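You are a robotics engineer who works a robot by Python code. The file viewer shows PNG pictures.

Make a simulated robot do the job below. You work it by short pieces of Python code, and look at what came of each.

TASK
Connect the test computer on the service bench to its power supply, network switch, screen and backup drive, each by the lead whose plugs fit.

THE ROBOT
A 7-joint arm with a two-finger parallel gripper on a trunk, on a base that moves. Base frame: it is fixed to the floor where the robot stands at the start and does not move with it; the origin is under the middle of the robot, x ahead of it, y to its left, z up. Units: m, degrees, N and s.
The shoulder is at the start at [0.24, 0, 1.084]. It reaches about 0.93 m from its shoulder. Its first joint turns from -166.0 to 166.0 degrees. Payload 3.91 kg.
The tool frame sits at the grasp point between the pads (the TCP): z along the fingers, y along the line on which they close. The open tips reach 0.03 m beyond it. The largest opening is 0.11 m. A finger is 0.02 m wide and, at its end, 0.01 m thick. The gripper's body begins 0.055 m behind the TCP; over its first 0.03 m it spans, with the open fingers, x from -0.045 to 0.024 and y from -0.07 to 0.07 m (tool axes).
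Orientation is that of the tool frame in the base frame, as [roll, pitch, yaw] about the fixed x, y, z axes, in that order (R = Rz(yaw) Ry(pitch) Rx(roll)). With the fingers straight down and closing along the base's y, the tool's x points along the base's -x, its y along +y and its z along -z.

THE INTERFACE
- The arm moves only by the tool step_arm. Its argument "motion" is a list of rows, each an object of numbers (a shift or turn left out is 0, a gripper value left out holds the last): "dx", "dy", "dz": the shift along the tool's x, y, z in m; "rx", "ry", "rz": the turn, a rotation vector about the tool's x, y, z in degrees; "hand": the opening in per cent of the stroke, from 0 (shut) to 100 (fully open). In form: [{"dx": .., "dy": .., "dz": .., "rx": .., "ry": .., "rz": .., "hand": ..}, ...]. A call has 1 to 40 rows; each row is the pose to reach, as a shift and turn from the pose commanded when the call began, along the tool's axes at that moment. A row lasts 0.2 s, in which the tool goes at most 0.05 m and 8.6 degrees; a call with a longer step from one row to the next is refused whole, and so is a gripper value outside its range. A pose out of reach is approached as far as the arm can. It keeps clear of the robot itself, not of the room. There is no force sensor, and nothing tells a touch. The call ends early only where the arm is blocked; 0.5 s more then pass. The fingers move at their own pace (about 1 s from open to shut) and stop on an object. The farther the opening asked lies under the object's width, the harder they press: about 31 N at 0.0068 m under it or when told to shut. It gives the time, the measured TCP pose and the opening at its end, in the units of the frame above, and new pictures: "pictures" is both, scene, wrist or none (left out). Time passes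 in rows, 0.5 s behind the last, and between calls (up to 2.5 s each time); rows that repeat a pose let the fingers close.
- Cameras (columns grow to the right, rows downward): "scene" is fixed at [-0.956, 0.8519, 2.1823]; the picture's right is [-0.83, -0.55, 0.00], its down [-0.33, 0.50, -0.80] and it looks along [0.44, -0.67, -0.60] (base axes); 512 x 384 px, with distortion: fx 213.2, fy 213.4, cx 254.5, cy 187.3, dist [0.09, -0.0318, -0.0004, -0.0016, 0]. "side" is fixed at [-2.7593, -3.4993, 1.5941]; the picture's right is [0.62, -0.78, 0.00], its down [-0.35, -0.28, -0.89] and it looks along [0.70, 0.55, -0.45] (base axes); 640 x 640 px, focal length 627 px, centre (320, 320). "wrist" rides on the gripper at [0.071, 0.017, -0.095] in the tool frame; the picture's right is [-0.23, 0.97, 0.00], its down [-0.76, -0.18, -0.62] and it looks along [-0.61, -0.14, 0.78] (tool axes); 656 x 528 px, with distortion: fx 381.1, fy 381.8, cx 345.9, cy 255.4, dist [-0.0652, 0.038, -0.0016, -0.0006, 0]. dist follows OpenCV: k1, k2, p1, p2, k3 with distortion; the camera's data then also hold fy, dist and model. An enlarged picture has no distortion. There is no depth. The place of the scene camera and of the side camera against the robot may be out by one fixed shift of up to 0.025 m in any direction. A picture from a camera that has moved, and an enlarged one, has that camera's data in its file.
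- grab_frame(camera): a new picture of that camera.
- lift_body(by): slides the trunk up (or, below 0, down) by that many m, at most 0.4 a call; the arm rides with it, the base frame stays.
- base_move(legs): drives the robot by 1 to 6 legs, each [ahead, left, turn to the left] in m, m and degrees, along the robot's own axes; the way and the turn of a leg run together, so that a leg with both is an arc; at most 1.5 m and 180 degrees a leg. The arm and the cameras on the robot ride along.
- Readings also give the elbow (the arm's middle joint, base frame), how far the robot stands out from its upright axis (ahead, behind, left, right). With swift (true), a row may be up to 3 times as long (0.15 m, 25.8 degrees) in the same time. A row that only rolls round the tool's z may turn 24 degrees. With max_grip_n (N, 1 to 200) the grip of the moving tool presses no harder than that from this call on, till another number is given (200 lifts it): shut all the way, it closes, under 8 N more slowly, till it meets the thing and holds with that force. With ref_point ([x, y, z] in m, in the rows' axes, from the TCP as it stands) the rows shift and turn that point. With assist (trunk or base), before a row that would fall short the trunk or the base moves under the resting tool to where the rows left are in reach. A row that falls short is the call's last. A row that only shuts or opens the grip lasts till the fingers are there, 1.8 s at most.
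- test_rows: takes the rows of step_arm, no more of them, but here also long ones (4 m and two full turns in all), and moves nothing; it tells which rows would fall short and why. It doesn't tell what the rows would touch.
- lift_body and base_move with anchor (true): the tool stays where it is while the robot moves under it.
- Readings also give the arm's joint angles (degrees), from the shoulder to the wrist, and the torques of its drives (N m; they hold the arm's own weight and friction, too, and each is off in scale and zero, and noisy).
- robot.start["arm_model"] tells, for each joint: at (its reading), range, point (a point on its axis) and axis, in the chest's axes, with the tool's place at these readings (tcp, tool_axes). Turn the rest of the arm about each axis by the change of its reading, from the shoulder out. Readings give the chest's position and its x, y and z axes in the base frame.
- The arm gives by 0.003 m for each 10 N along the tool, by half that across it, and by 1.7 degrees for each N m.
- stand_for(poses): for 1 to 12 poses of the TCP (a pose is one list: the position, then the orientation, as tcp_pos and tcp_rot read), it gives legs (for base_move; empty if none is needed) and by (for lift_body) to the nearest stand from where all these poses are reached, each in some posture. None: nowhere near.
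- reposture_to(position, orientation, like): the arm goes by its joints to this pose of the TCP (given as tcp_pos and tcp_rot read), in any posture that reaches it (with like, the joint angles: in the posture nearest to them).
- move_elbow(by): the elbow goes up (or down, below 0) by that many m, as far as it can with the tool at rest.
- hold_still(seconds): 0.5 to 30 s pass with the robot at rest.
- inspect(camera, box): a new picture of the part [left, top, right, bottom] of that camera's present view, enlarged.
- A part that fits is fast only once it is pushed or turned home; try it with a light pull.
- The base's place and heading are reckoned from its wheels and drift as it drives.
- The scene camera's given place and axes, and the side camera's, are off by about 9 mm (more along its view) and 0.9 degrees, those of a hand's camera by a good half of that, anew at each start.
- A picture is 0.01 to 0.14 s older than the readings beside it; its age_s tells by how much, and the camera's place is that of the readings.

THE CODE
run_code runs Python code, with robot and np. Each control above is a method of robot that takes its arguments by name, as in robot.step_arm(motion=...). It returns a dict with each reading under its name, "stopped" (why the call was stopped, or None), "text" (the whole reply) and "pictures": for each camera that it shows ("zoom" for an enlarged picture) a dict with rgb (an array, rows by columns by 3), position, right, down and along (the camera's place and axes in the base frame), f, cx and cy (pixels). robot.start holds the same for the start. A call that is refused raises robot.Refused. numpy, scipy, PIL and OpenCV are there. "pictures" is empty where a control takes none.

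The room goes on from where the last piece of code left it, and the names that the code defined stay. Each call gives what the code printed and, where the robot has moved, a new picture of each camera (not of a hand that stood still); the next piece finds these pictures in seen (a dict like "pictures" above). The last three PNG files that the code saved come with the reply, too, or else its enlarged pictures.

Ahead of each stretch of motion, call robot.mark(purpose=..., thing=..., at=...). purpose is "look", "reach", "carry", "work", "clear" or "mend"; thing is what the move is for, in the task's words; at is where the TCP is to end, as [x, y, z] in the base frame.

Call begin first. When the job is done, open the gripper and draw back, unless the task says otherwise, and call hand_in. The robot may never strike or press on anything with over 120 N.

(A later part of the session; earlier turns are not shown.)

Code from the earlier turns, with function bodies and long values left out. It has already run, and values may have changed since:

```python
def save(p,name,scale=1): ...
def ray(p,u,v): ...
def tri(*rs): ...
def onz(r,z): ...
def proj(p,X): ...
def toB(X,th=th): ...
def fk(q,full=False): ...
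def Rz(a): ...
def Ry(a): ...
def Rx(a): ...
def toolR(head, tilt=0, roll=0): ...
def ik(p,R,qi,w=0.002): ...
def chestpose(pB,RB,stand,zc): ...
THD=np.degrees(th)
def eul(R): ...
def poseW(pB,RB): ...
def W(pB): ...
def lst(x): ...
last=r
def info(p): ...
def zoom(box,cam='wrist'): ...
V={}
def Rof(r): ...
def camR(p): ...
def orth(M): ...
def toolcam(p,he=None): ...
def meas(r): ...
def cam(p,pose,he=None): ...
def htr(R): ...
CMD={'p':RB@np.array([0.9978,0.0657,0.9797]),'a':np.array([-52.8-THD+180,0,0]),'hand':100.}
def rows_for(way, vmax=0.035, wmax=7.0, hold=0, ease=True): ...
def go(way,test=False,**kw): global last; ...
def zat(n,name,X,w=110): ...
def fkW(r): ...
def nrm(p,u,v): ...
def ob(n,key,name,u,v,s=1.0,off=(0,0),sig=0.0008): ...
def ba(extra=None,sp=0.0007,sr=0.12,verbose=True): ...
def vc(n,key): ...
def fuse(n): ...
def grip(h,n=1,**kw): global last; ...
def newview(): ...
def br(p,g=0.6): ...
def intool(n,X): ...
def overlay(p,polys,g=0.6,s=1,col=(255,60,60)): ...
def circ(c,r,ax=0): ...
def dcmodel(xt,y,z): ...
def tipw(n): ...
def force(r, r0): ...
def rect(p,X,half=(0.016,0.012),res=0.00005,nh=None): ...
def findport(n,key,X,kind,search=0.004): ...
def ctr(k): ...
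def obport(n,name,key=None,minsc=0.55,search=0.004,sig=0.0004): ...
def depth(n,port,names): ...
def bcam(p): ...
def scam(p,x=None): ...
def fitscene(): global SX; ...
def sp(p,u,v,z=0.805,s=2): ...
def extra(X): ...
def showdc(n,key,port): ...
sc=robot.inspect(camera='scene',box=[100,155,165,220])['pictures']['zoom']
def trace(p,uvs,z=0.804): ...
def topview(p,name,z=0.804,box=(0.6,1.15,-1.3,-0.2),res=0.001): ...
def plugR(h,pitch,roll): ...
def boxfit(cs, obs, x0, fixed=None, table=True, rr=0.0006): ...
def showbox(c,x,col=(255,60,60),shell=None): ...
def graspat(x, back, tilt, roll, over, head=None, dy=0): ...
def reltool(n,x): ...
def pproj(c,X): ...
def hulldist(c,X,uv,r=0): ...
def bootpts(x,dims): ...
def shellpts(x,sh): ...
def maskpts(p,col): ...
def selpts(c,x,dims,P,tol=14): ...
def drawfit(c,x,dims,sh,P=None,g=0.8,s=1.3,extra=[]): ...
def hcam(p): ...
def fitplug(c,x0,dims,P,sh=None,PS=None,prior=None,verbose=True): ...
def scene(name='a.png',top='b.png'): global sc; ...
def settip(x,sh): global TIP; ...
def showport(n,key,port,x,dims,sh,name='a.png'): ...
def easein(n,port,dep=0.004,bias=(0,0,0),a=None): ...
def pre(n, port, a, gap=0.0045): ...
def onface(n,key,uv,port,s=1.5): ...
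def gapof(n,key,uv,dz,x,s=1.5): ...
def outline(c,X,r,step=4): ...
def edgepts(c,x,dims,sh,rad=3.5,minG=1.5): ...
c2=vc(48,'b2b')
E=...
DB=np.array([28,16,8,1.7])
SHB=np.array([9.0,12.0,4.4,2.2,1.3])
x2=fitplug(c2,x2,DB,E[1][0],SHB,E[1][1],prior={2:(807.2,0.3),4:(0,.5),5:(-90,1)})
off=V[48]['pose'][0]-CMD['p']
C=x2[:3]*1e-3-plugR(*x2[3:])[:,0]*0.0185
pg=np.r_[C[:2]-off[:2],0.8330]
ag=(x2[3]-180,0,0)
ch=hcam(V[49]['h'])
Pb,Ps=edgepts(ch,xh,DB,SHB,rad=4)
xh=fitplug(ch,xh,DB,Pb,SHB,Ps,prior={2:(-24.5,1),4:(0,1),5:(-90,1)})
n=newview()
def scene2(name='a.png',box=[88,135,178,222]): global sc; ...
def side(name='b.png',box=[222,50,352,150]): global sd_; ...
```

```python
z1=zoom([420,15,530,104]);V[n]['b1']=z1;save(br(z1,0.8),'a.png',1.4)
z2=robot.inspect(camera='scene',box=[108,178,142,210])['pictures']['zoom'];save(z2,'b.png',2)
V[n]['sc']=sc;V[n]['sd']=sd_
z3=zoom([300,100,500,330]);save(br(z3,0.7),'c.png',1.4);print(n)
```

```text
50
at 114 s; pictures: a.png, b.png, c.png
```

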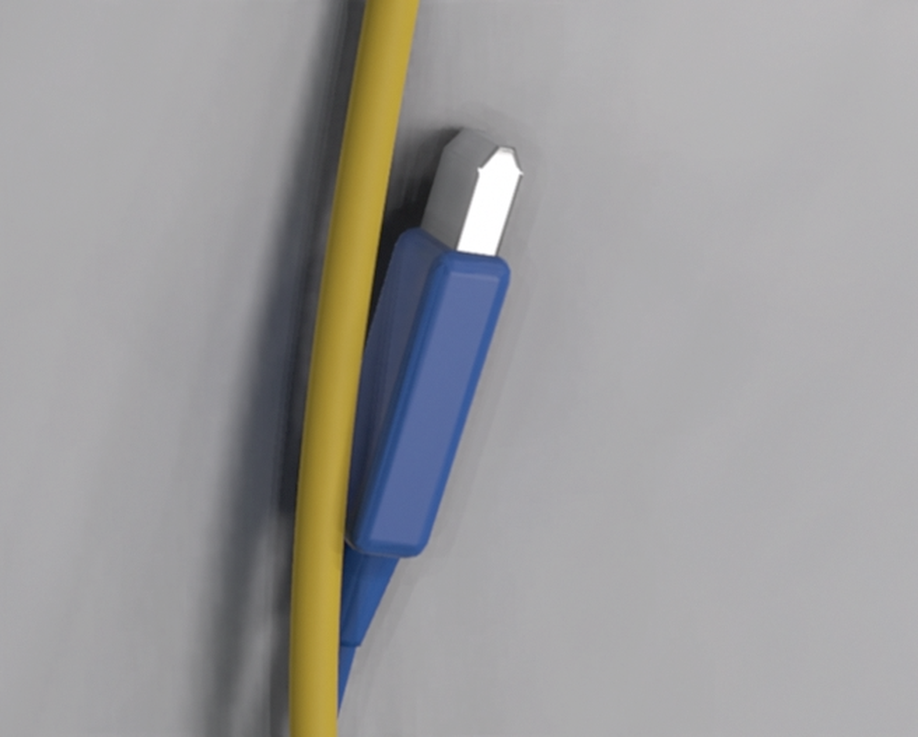

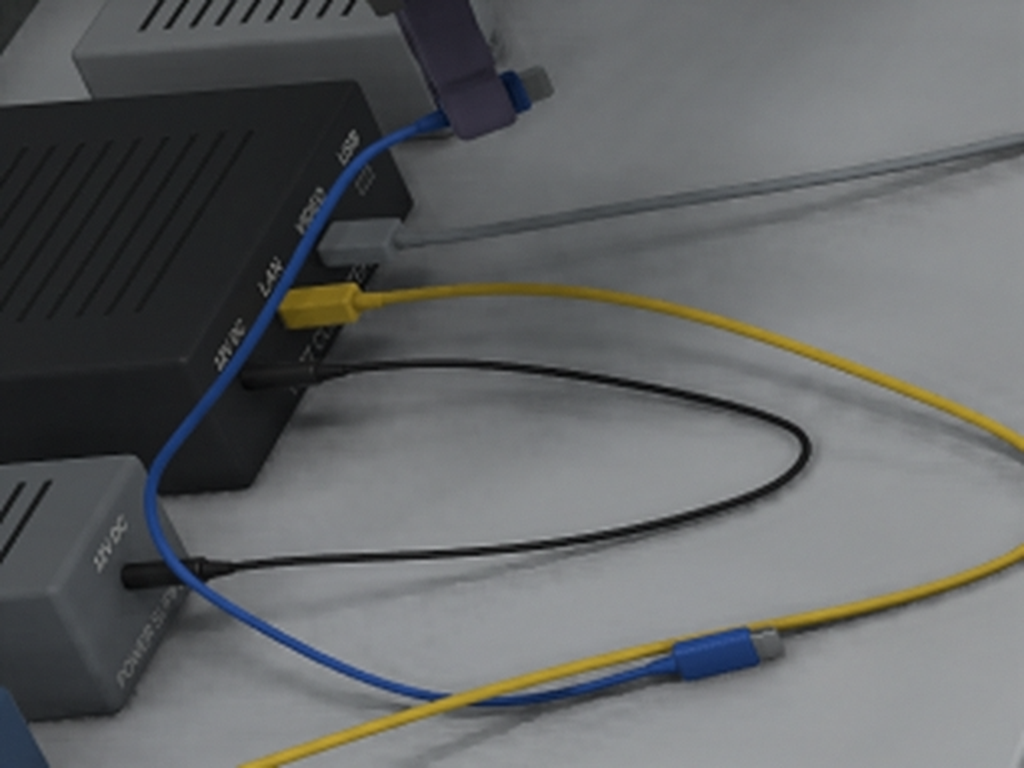

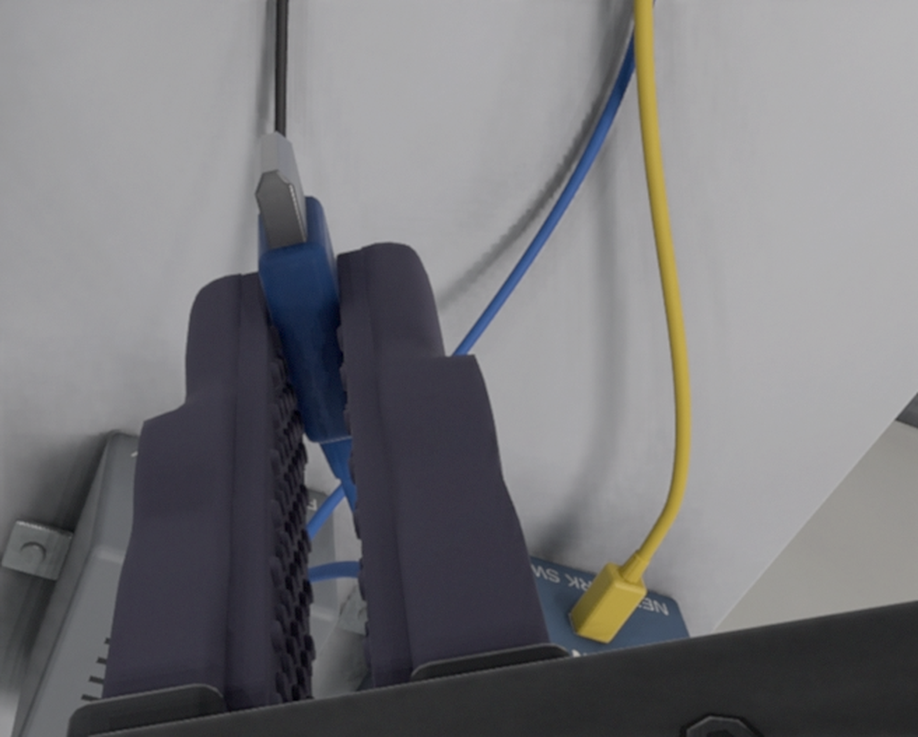

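```python
for z in (1.2,1.25,1.3):
    go([(np.array([0.84,-0.53,z-0.03]),(60,0,0),0),(np.array([0.85,-0.65,z]),(110,0,0),0),(np.array([0.86,-0.78,z]),(160,0,0),0)],test=True)
print(robot.start['arm_model']['slides'])
print(last['text'][:1500])
# shelf
p=robot.grab_frame(camera='scene')['pictures']['scene']
z=robot.inspect(camera='scene',box=[0,70,180,205])['pictures']['zoom'];save(z,'a.png',2);shz=z
z=robot.inspect(camera='side',box=[195,0,365,130])['pictures']['zoom'];save(z,'b.png',1.6);sdz=z
```

```text
23 every row is in reach
24 every row is in reach
26 would fall short: row 8, 9, 10, 11, 12, 13, 14, 15, 16, 17, 18, 19, 20, 21, 22, 23, 24, 25, 26 (row 8: joint 2, 6 at its end (1 is at the shoulder); short by 0.006 m and 1.0 degrees; the last pose is in reach with the trunk moved by 0.05 m; with assist the robot looks for a place from which the rows are in reach)
[False, False, False, False, False, False, False]
t: 113.6
tcp_pos: [0.9186, 0.1643, 1.039]
tcp_rot: [-179.9, 0.1, -104.0]
grip_width: 0.0075
joint angles: [-26.1, 102.6, -73.2, 111.5, 108.0, -100.6, 49.4]
joint torques: [-0.39, 9.21, 6.25, -1.32, 0.06, -0.11, 0.09]
elbow: [1.093, -0.142, 1.1671]
joints allow a turn about the tool's z of: [130.0, -220.0]
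trunk travel left (down, up): [-0.594, 0.088]
robot x, y, heading: [0.5269, -0.1702, -15.6]
stands out: [0.607, 0.34, 0.482, 0.34]
chest position: [0.6614, -0.212, 1.0793]
chest axes: [[0.9622, -0.2724, 0.0], [0.2724, 0.9622, 0.0], [0.0, 0.0, 1.0]]
at 114 s; pictures: scene, wrist, side, a.png, b.png
```

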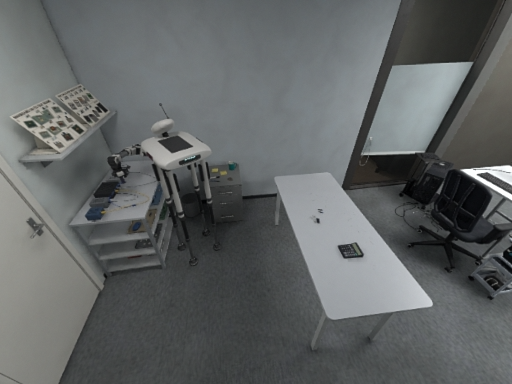

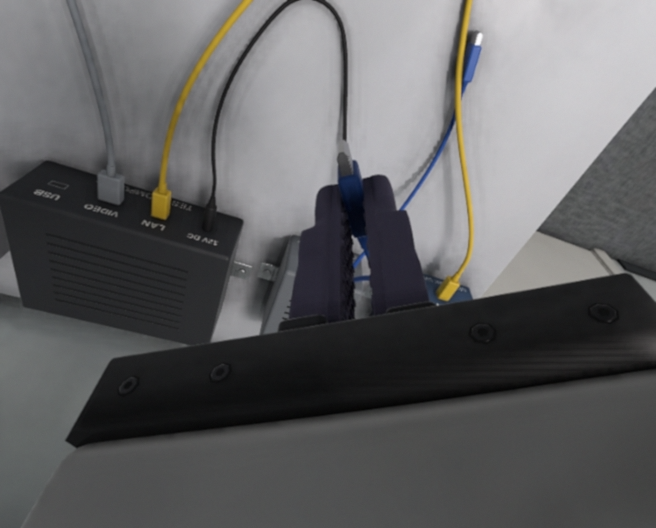

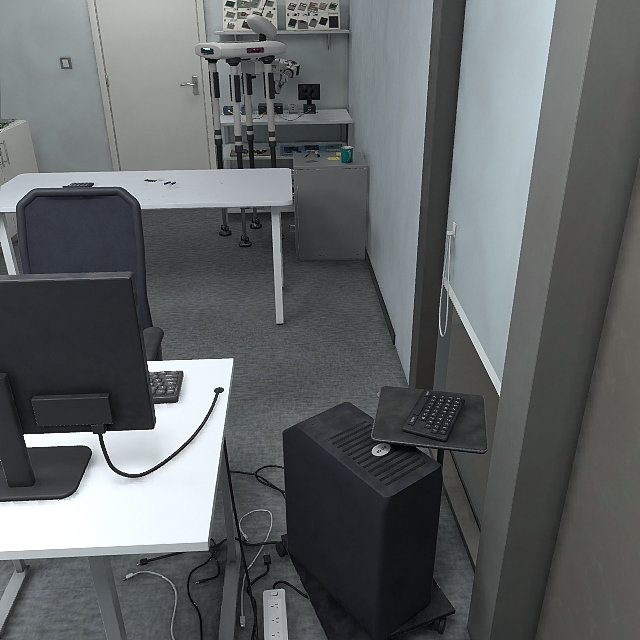

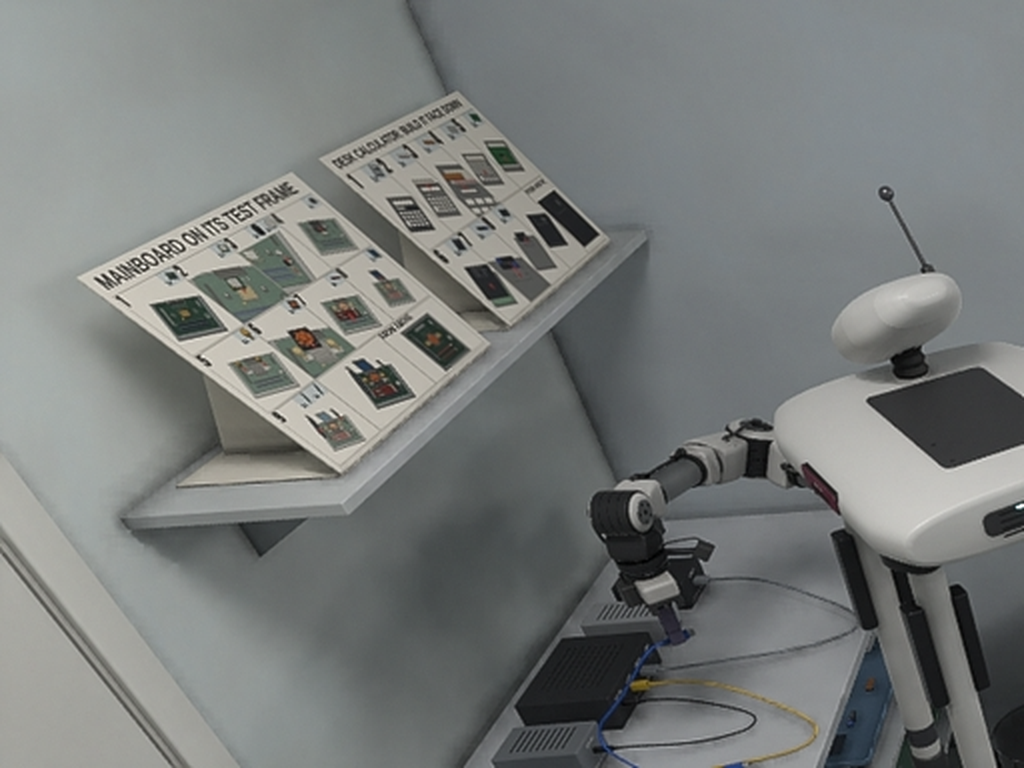

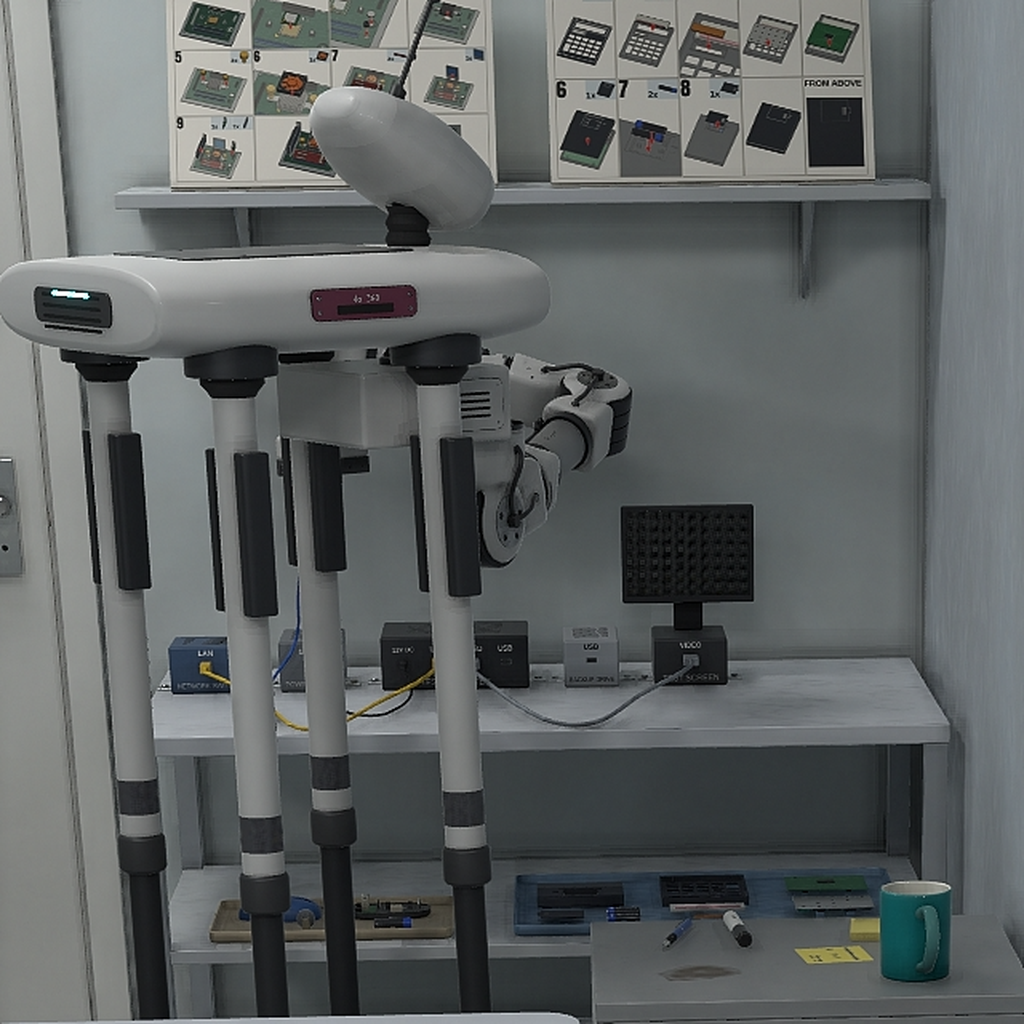

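```python
def bcam(p):
    q=dict(p)
    for k in('position','right','down','along'): q[k]=Rz(-THD)@np.array(p[k])
    return q
a=scam(shz);b=bcam(sdz)
for ua,ub in(((346,503),(116,194)),((648,232),(930,184))):
    print(tri(ray(a,ua[0]/2,ua[1]/2),ray(b,ub[0]/1.6,ub[1]/1.6)))
q=np.array(last['joint angles']);p,R,ps,ax=fk(q,True);print(np.round(np.linalg.norm(ps-p,axis=1),3))
```

```text
(array([ 0.9881, -0.2559,  1.4015]), [0.0044253149650176574, 0.0044253149650178925])
(array([ 0.987 , -1.3043,  1.4078]), [0.008071150285285586, 0.00807115028528555])
[0.456 0.435 0.393 0.376 0.289 0.205 0.135]
at 114 s; pictures: none, as the robot has not moved
```

```python
robot.mark(purpose='carry',thing='backup drive lead',at=lst(W([0.84,-0.52,1.25])))
r=go([(np.array([0.83,-0.49,1.17]),(45,0,0),0),(np.array([0.84,-0.52,1.25]),(60,0,0),0)],vmax=0.025)
n=newview();scene2('a.png',[88,125,178,222]);save(br(V[n]['full'],0.8),'b.png',1.4);V[n]['sc']=sc
```

```text
rows 12 t 116.6 stopped None | cmd [ 0.84 -0.52  1.25] [60.  0.  0.] | err mm [-1.1   0.41 -0.  ] ang [59.89  0.2  -0.2 ] | grip 0.0075
  q [-26.8, 121.7, -64.3, 82.5, 121.5, -115.6, 7.2] tau [0.53, 8.53, 5.93, -1.99, 0.08, -0.11, 0.16] chest z 1.0792
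at 117 s; pictures: scene, wrist, side, a.png, b.png
```

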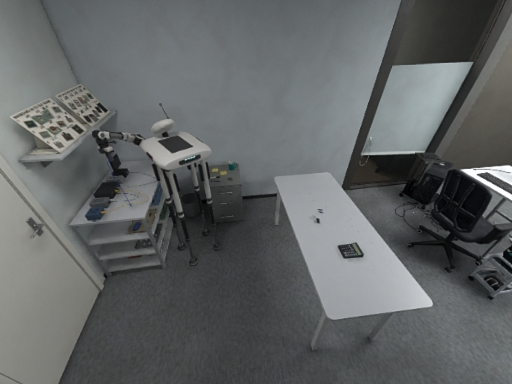

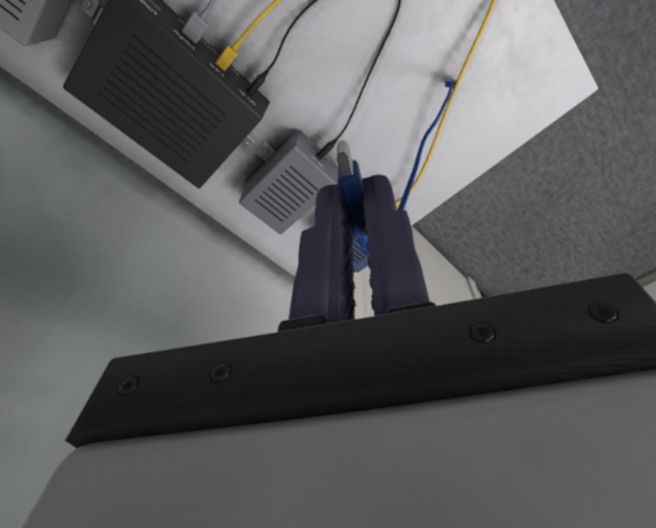

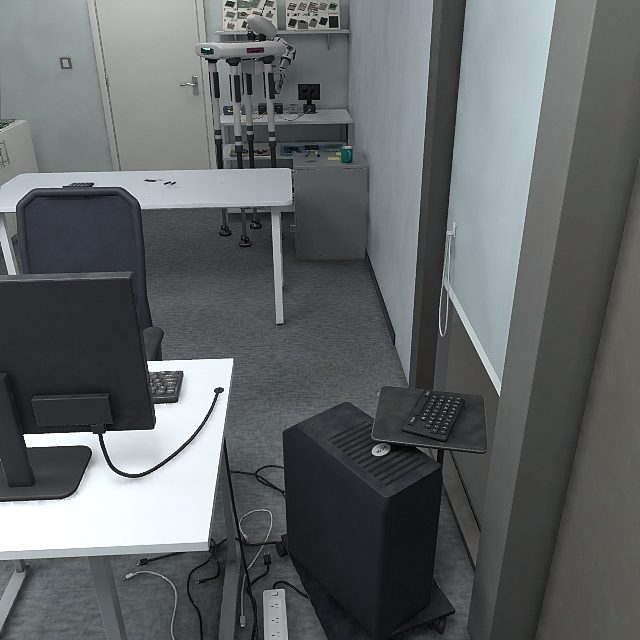

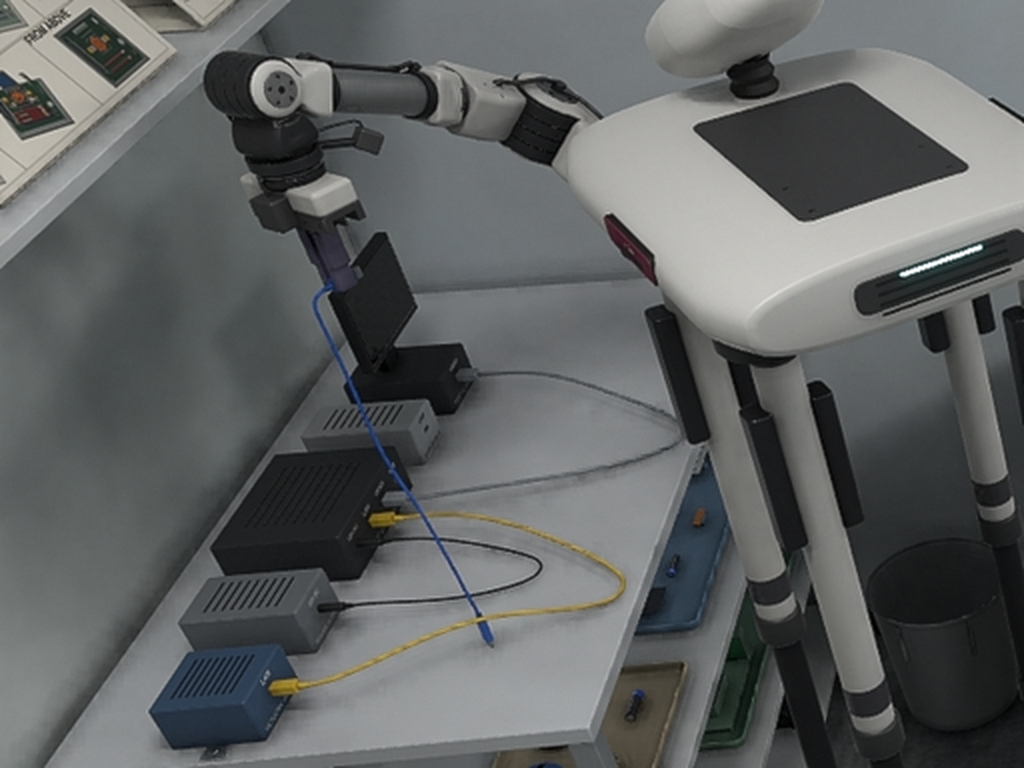

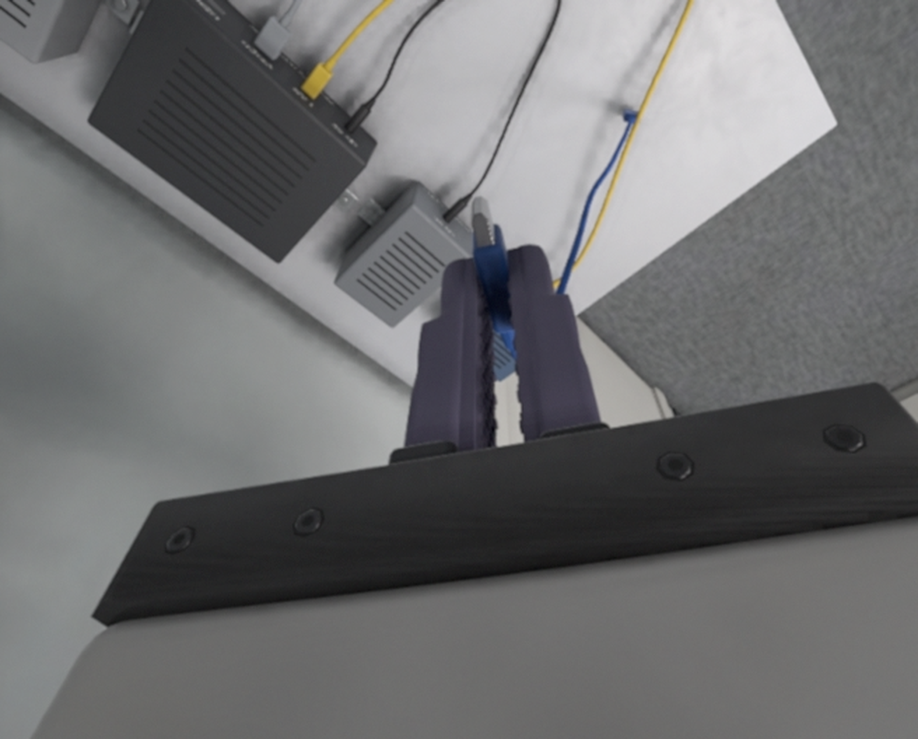

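```python
z1=zoom([395,45,505,133]);V[n]['b1']=z1;save(br(z1,0.8),'a.png',1.4)
z2=robot.inspect(camera='scene',box=[122,190,146,212])['pictures']['zoom'];save(z2,'b.png',2);V[n]['sc2']=z2
side('c.png',[222,75,302,135])
```

```text
at 117 s; pictures: a.png, b.png, c.png
```

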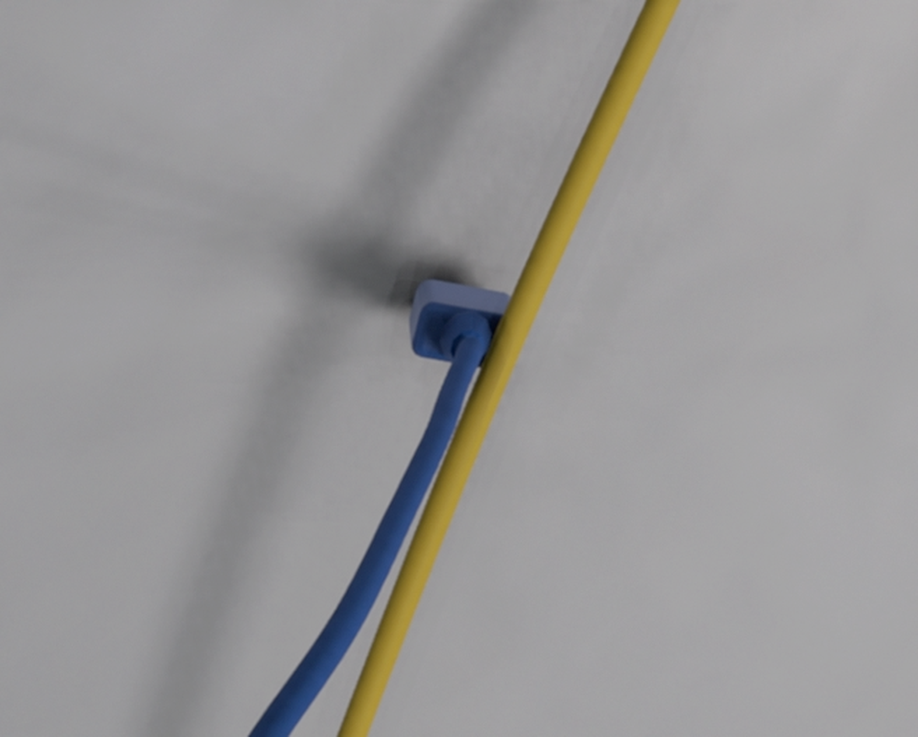

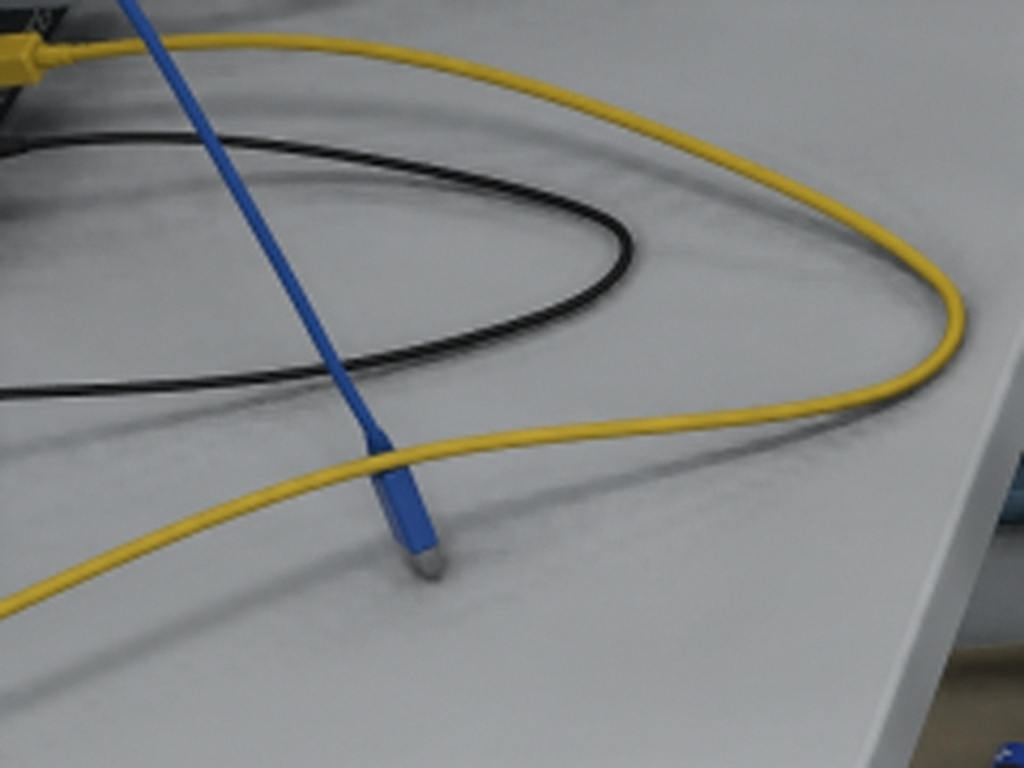

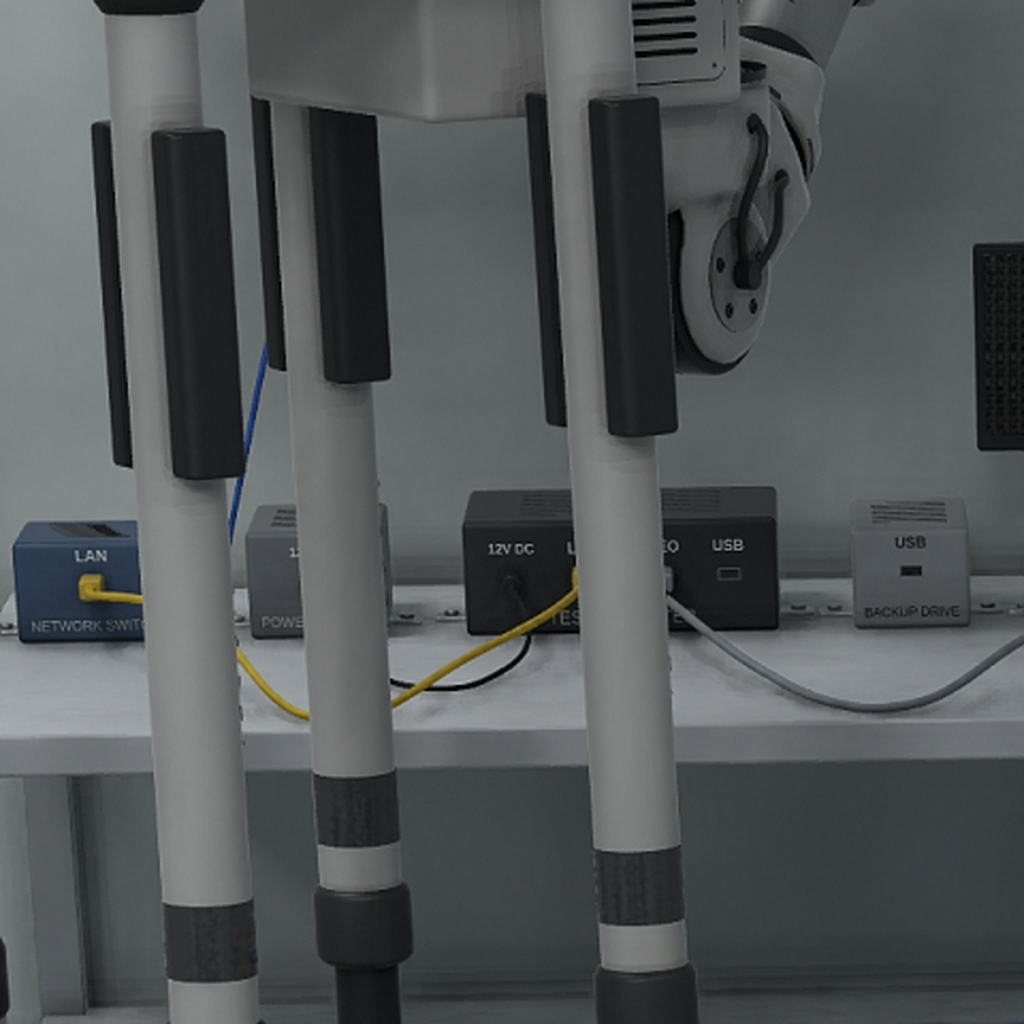

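```python
way=[(np.array([0.845,-0.57,1.245]),(95,0,0),0),(np.array([0.845,-0.65,1.24]),(135,0,0),0)]
go(way,test=True)
robot.mark(purpose='carry',thing='backup drive lead',at=lst(W(way[-1][0])))
r=go(way,vmax=0.025)
n=newview();scene2('a.png',[88,125,178,222]);save(br(V[n]['full'],0.8),'b.png',1.4);V[n]['sc']=sc
z2=robot.inspect(camera='scene',box=[108,180,150,214])['pictures']['zoom'];save(z2,'c.png',2);V[n]['sc2']=z2
```

```text
14 every row is in reach
rows 14 t 120.1 stopped None | cmd [ 0.845 -0.65   1.24 ] [135.   0.   0.] | err mm [-1.37 -0.74 -0.7 ] ang [134.79  -0.2   -0.3 ] | grip 0.0075
  q [-7.1, 119.9, -61.4, 88.7, 122.5, -115.1, -80.8] tau [0.26, 8.8, 5.66, -2.62, 0.18, 0.07, 0.15] chest z 1.0795
at 121 s; pictures: scene, wrist, side, a.png, b.png, c.png
```

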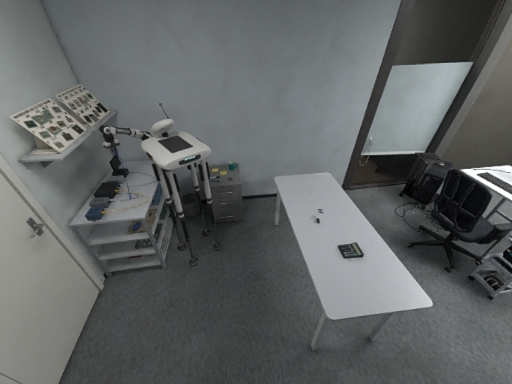

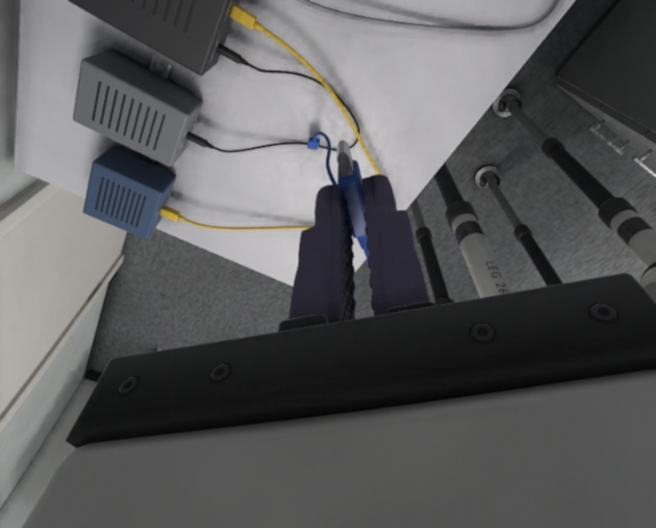

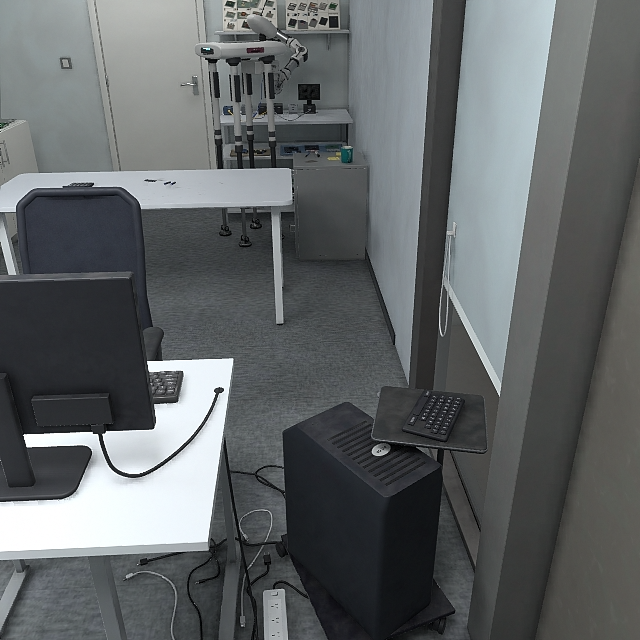

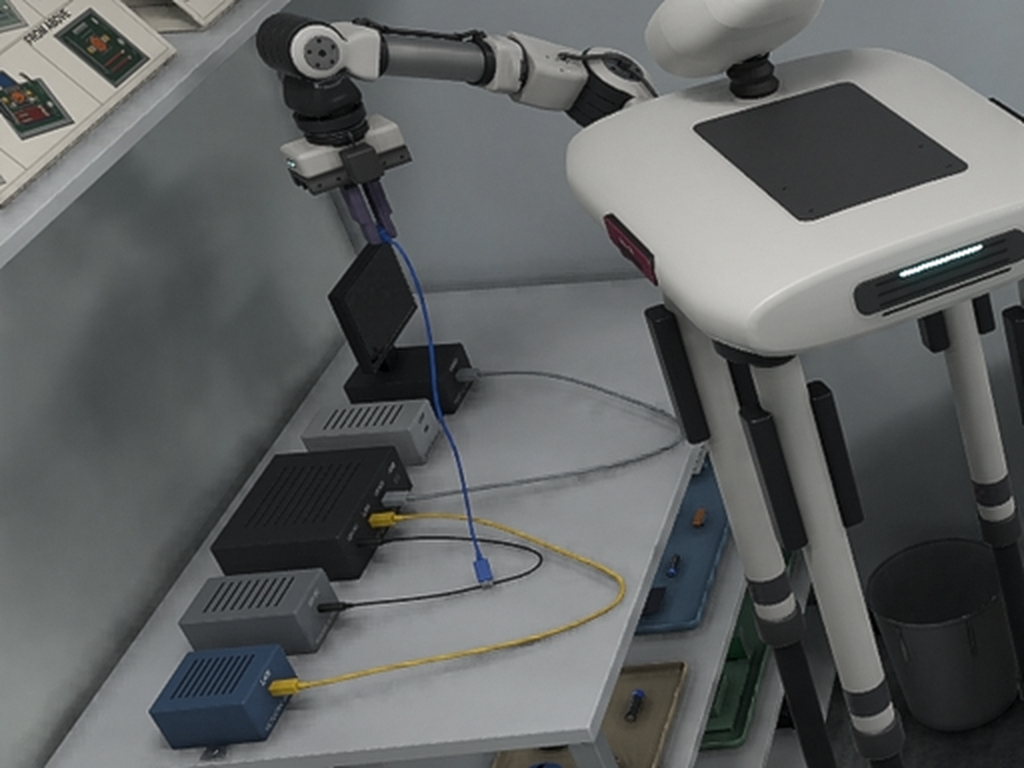

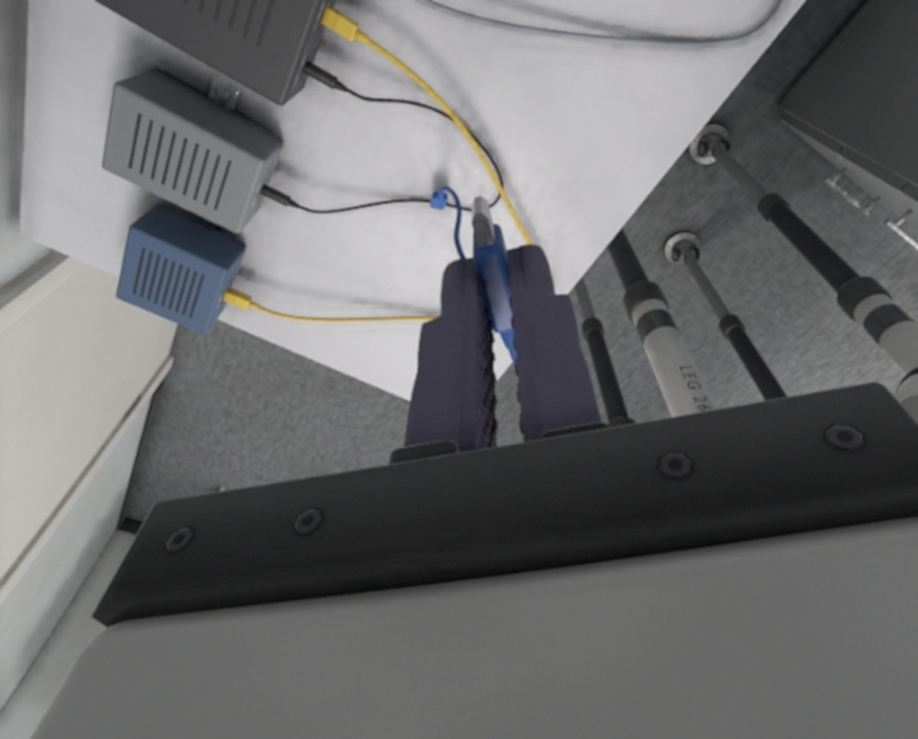

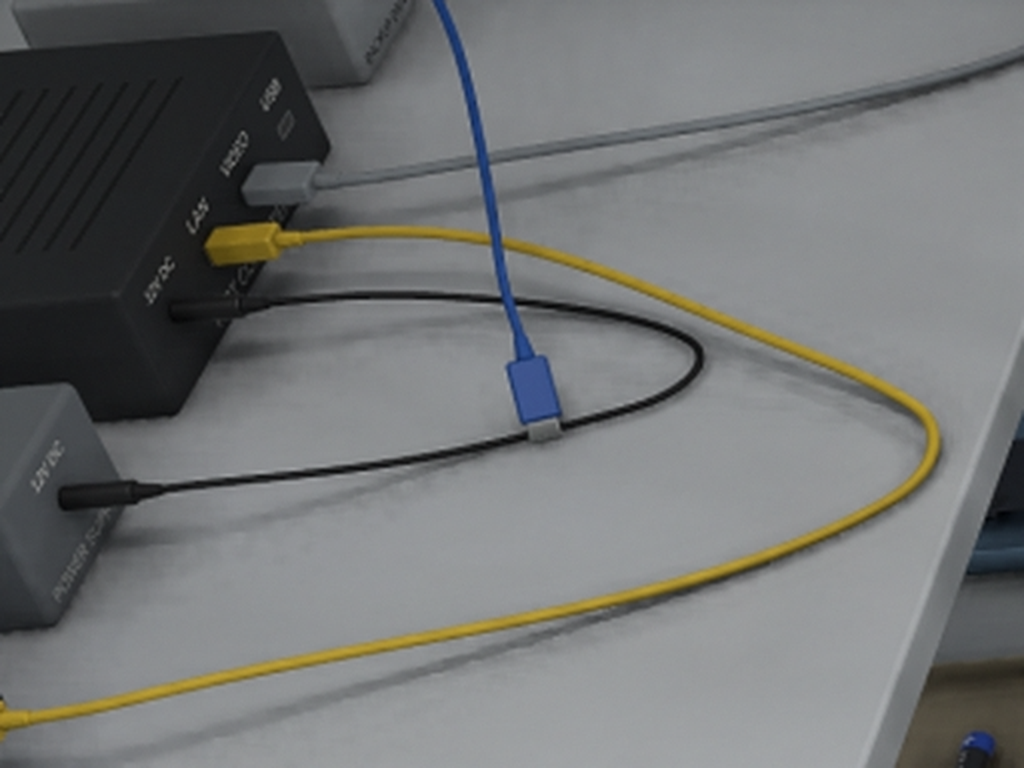

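```python
for z,tl in((1.265,0),(1.27,-10),(1.275,-20)):
    way=[(np.array([0.825,-0.64,z-0.005]),(160,tl*0.7,0),0),(np.array([0.805,-0.63,z]),(180,tl,0),0)]
    go(way,test=True)
    way+=[(np.array([0.76,-0.78,1.15]),(180,0,0),0),(np.array([0.73,-0.87,1.04]),(180,0,0),0),(np.array([0.79,-0.87,0.93]),(190,0,-10),0),(np.array([0.875,-0.80,0.86]),(195,0,-40),0)]
    try: go(way,test=True,vmax=0.045)
    except Exception as e: print(e)
c=vc(n,'full');s_=scam(V[n]['sc2'])
z1=zoom([270,105,370,185]);V[n]['b1']=z1;save(br(z1,0.8),'a.png',1.4)
print(sp(V[n]['sc2'],545,440,0.801), sp(V[n]['sc2'],700,360,0.801))
```

```text
9 every row is in reach
28 every row is in reach
9 every row is in reach
28 every row is in reach
10 every row is in reach
29 every row is in reach
[ 0.8132 -0.4943  0.801 ] [ 0.7629 -0.5428  0.801 ]
at 121 s; pictures: scene, wrist, side, a.png
```

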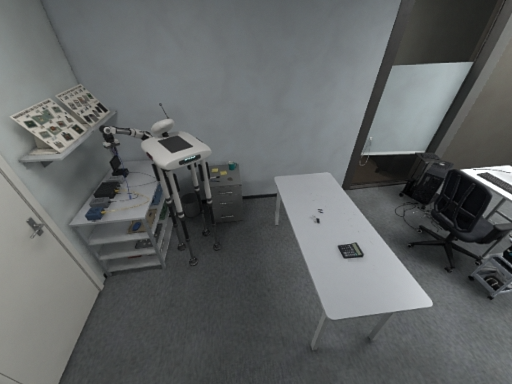

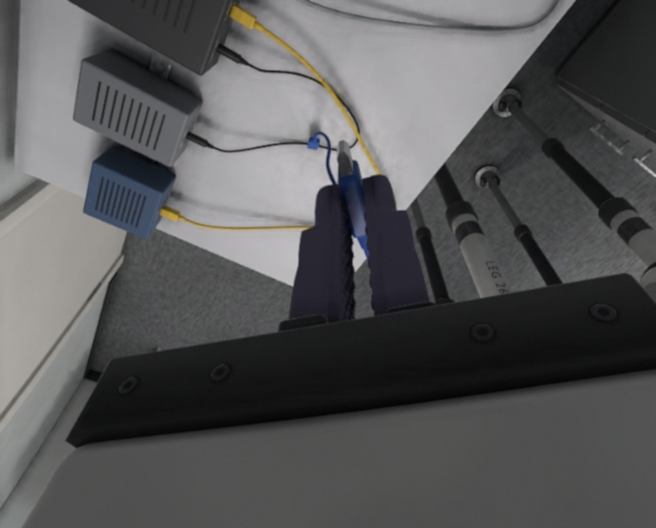

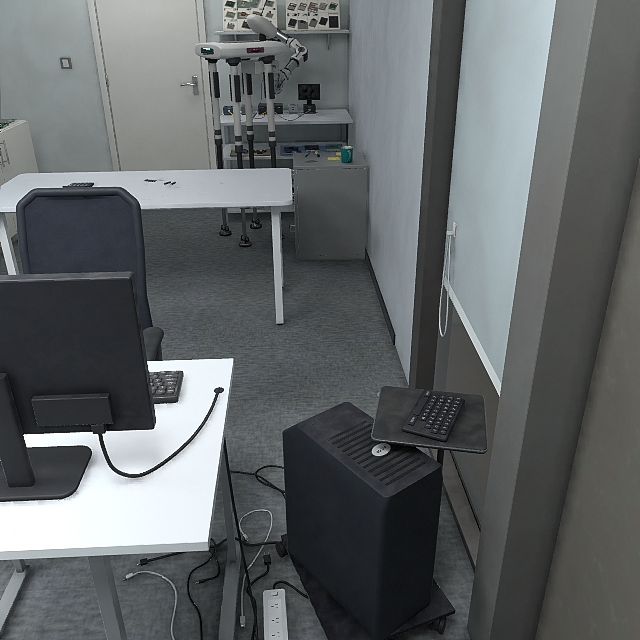

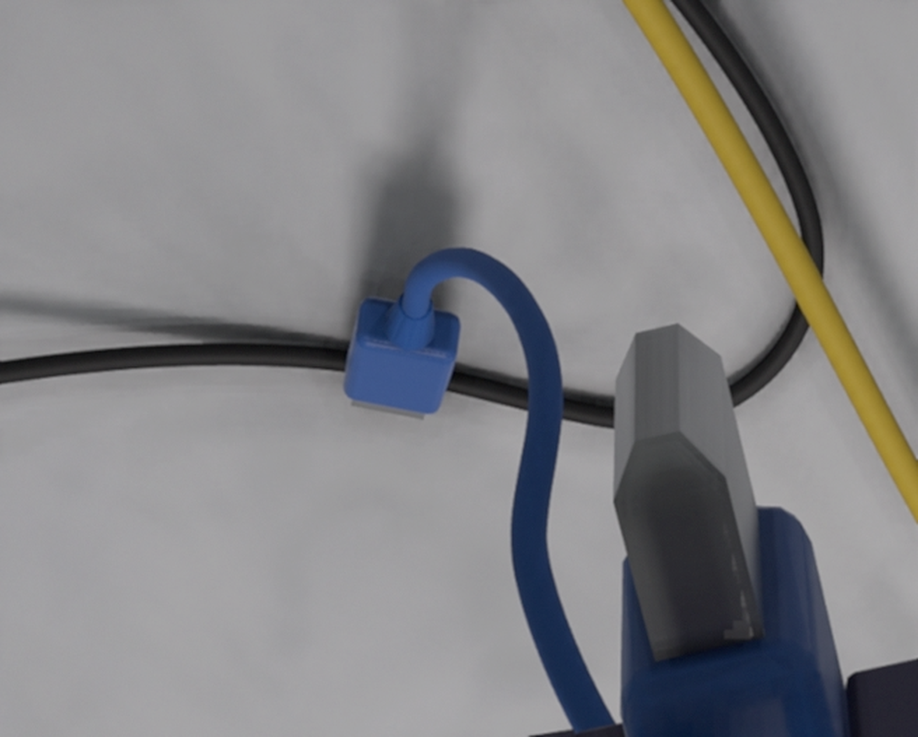

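```python
way=[(np.array([0.83,-0.645,1.267]),(157,-7,0),0),(np.array([0.805,-0.64,1.272]),(180,-10,0),0)]
go(way,test=True)
robot.mark(purpose='carry',thing='backup drive lead',at=lst(W(way[-1][0])))
r=go(way,vmax=0.025)
n=newview();scene2('a.png',[88,125,178,222]);save(br(V[n]['full'],0.8),'b.png',1.4);V[n]['sc']=sc
z2=robot.inspect(camera='scene',box=[112,172,154,206])['pictures']['zoom'];save(z2,'c.png',2);V[n]['sc2']=z2
```

```text
9 every row is in reach
rows 9 t 123.4 stopped None | cmd [ 0.805 -0.64   1.272] [180. -10.   0.] | err mm [-1.68  1.62 -0.8 ] ang [179.99 -10.2    0.2 ] | grip 0.0075
  q [-4.5, 119.0, -50.0, 96.8, 118.8, -115.6, -118.8] tau [0.06, 7.52, 5.18, -2.44, 0.01, 0.12, 0.06] chest z 1.0795
at 124 s; pictures: scene, wrist, side, a.png, b.png, c.png
```

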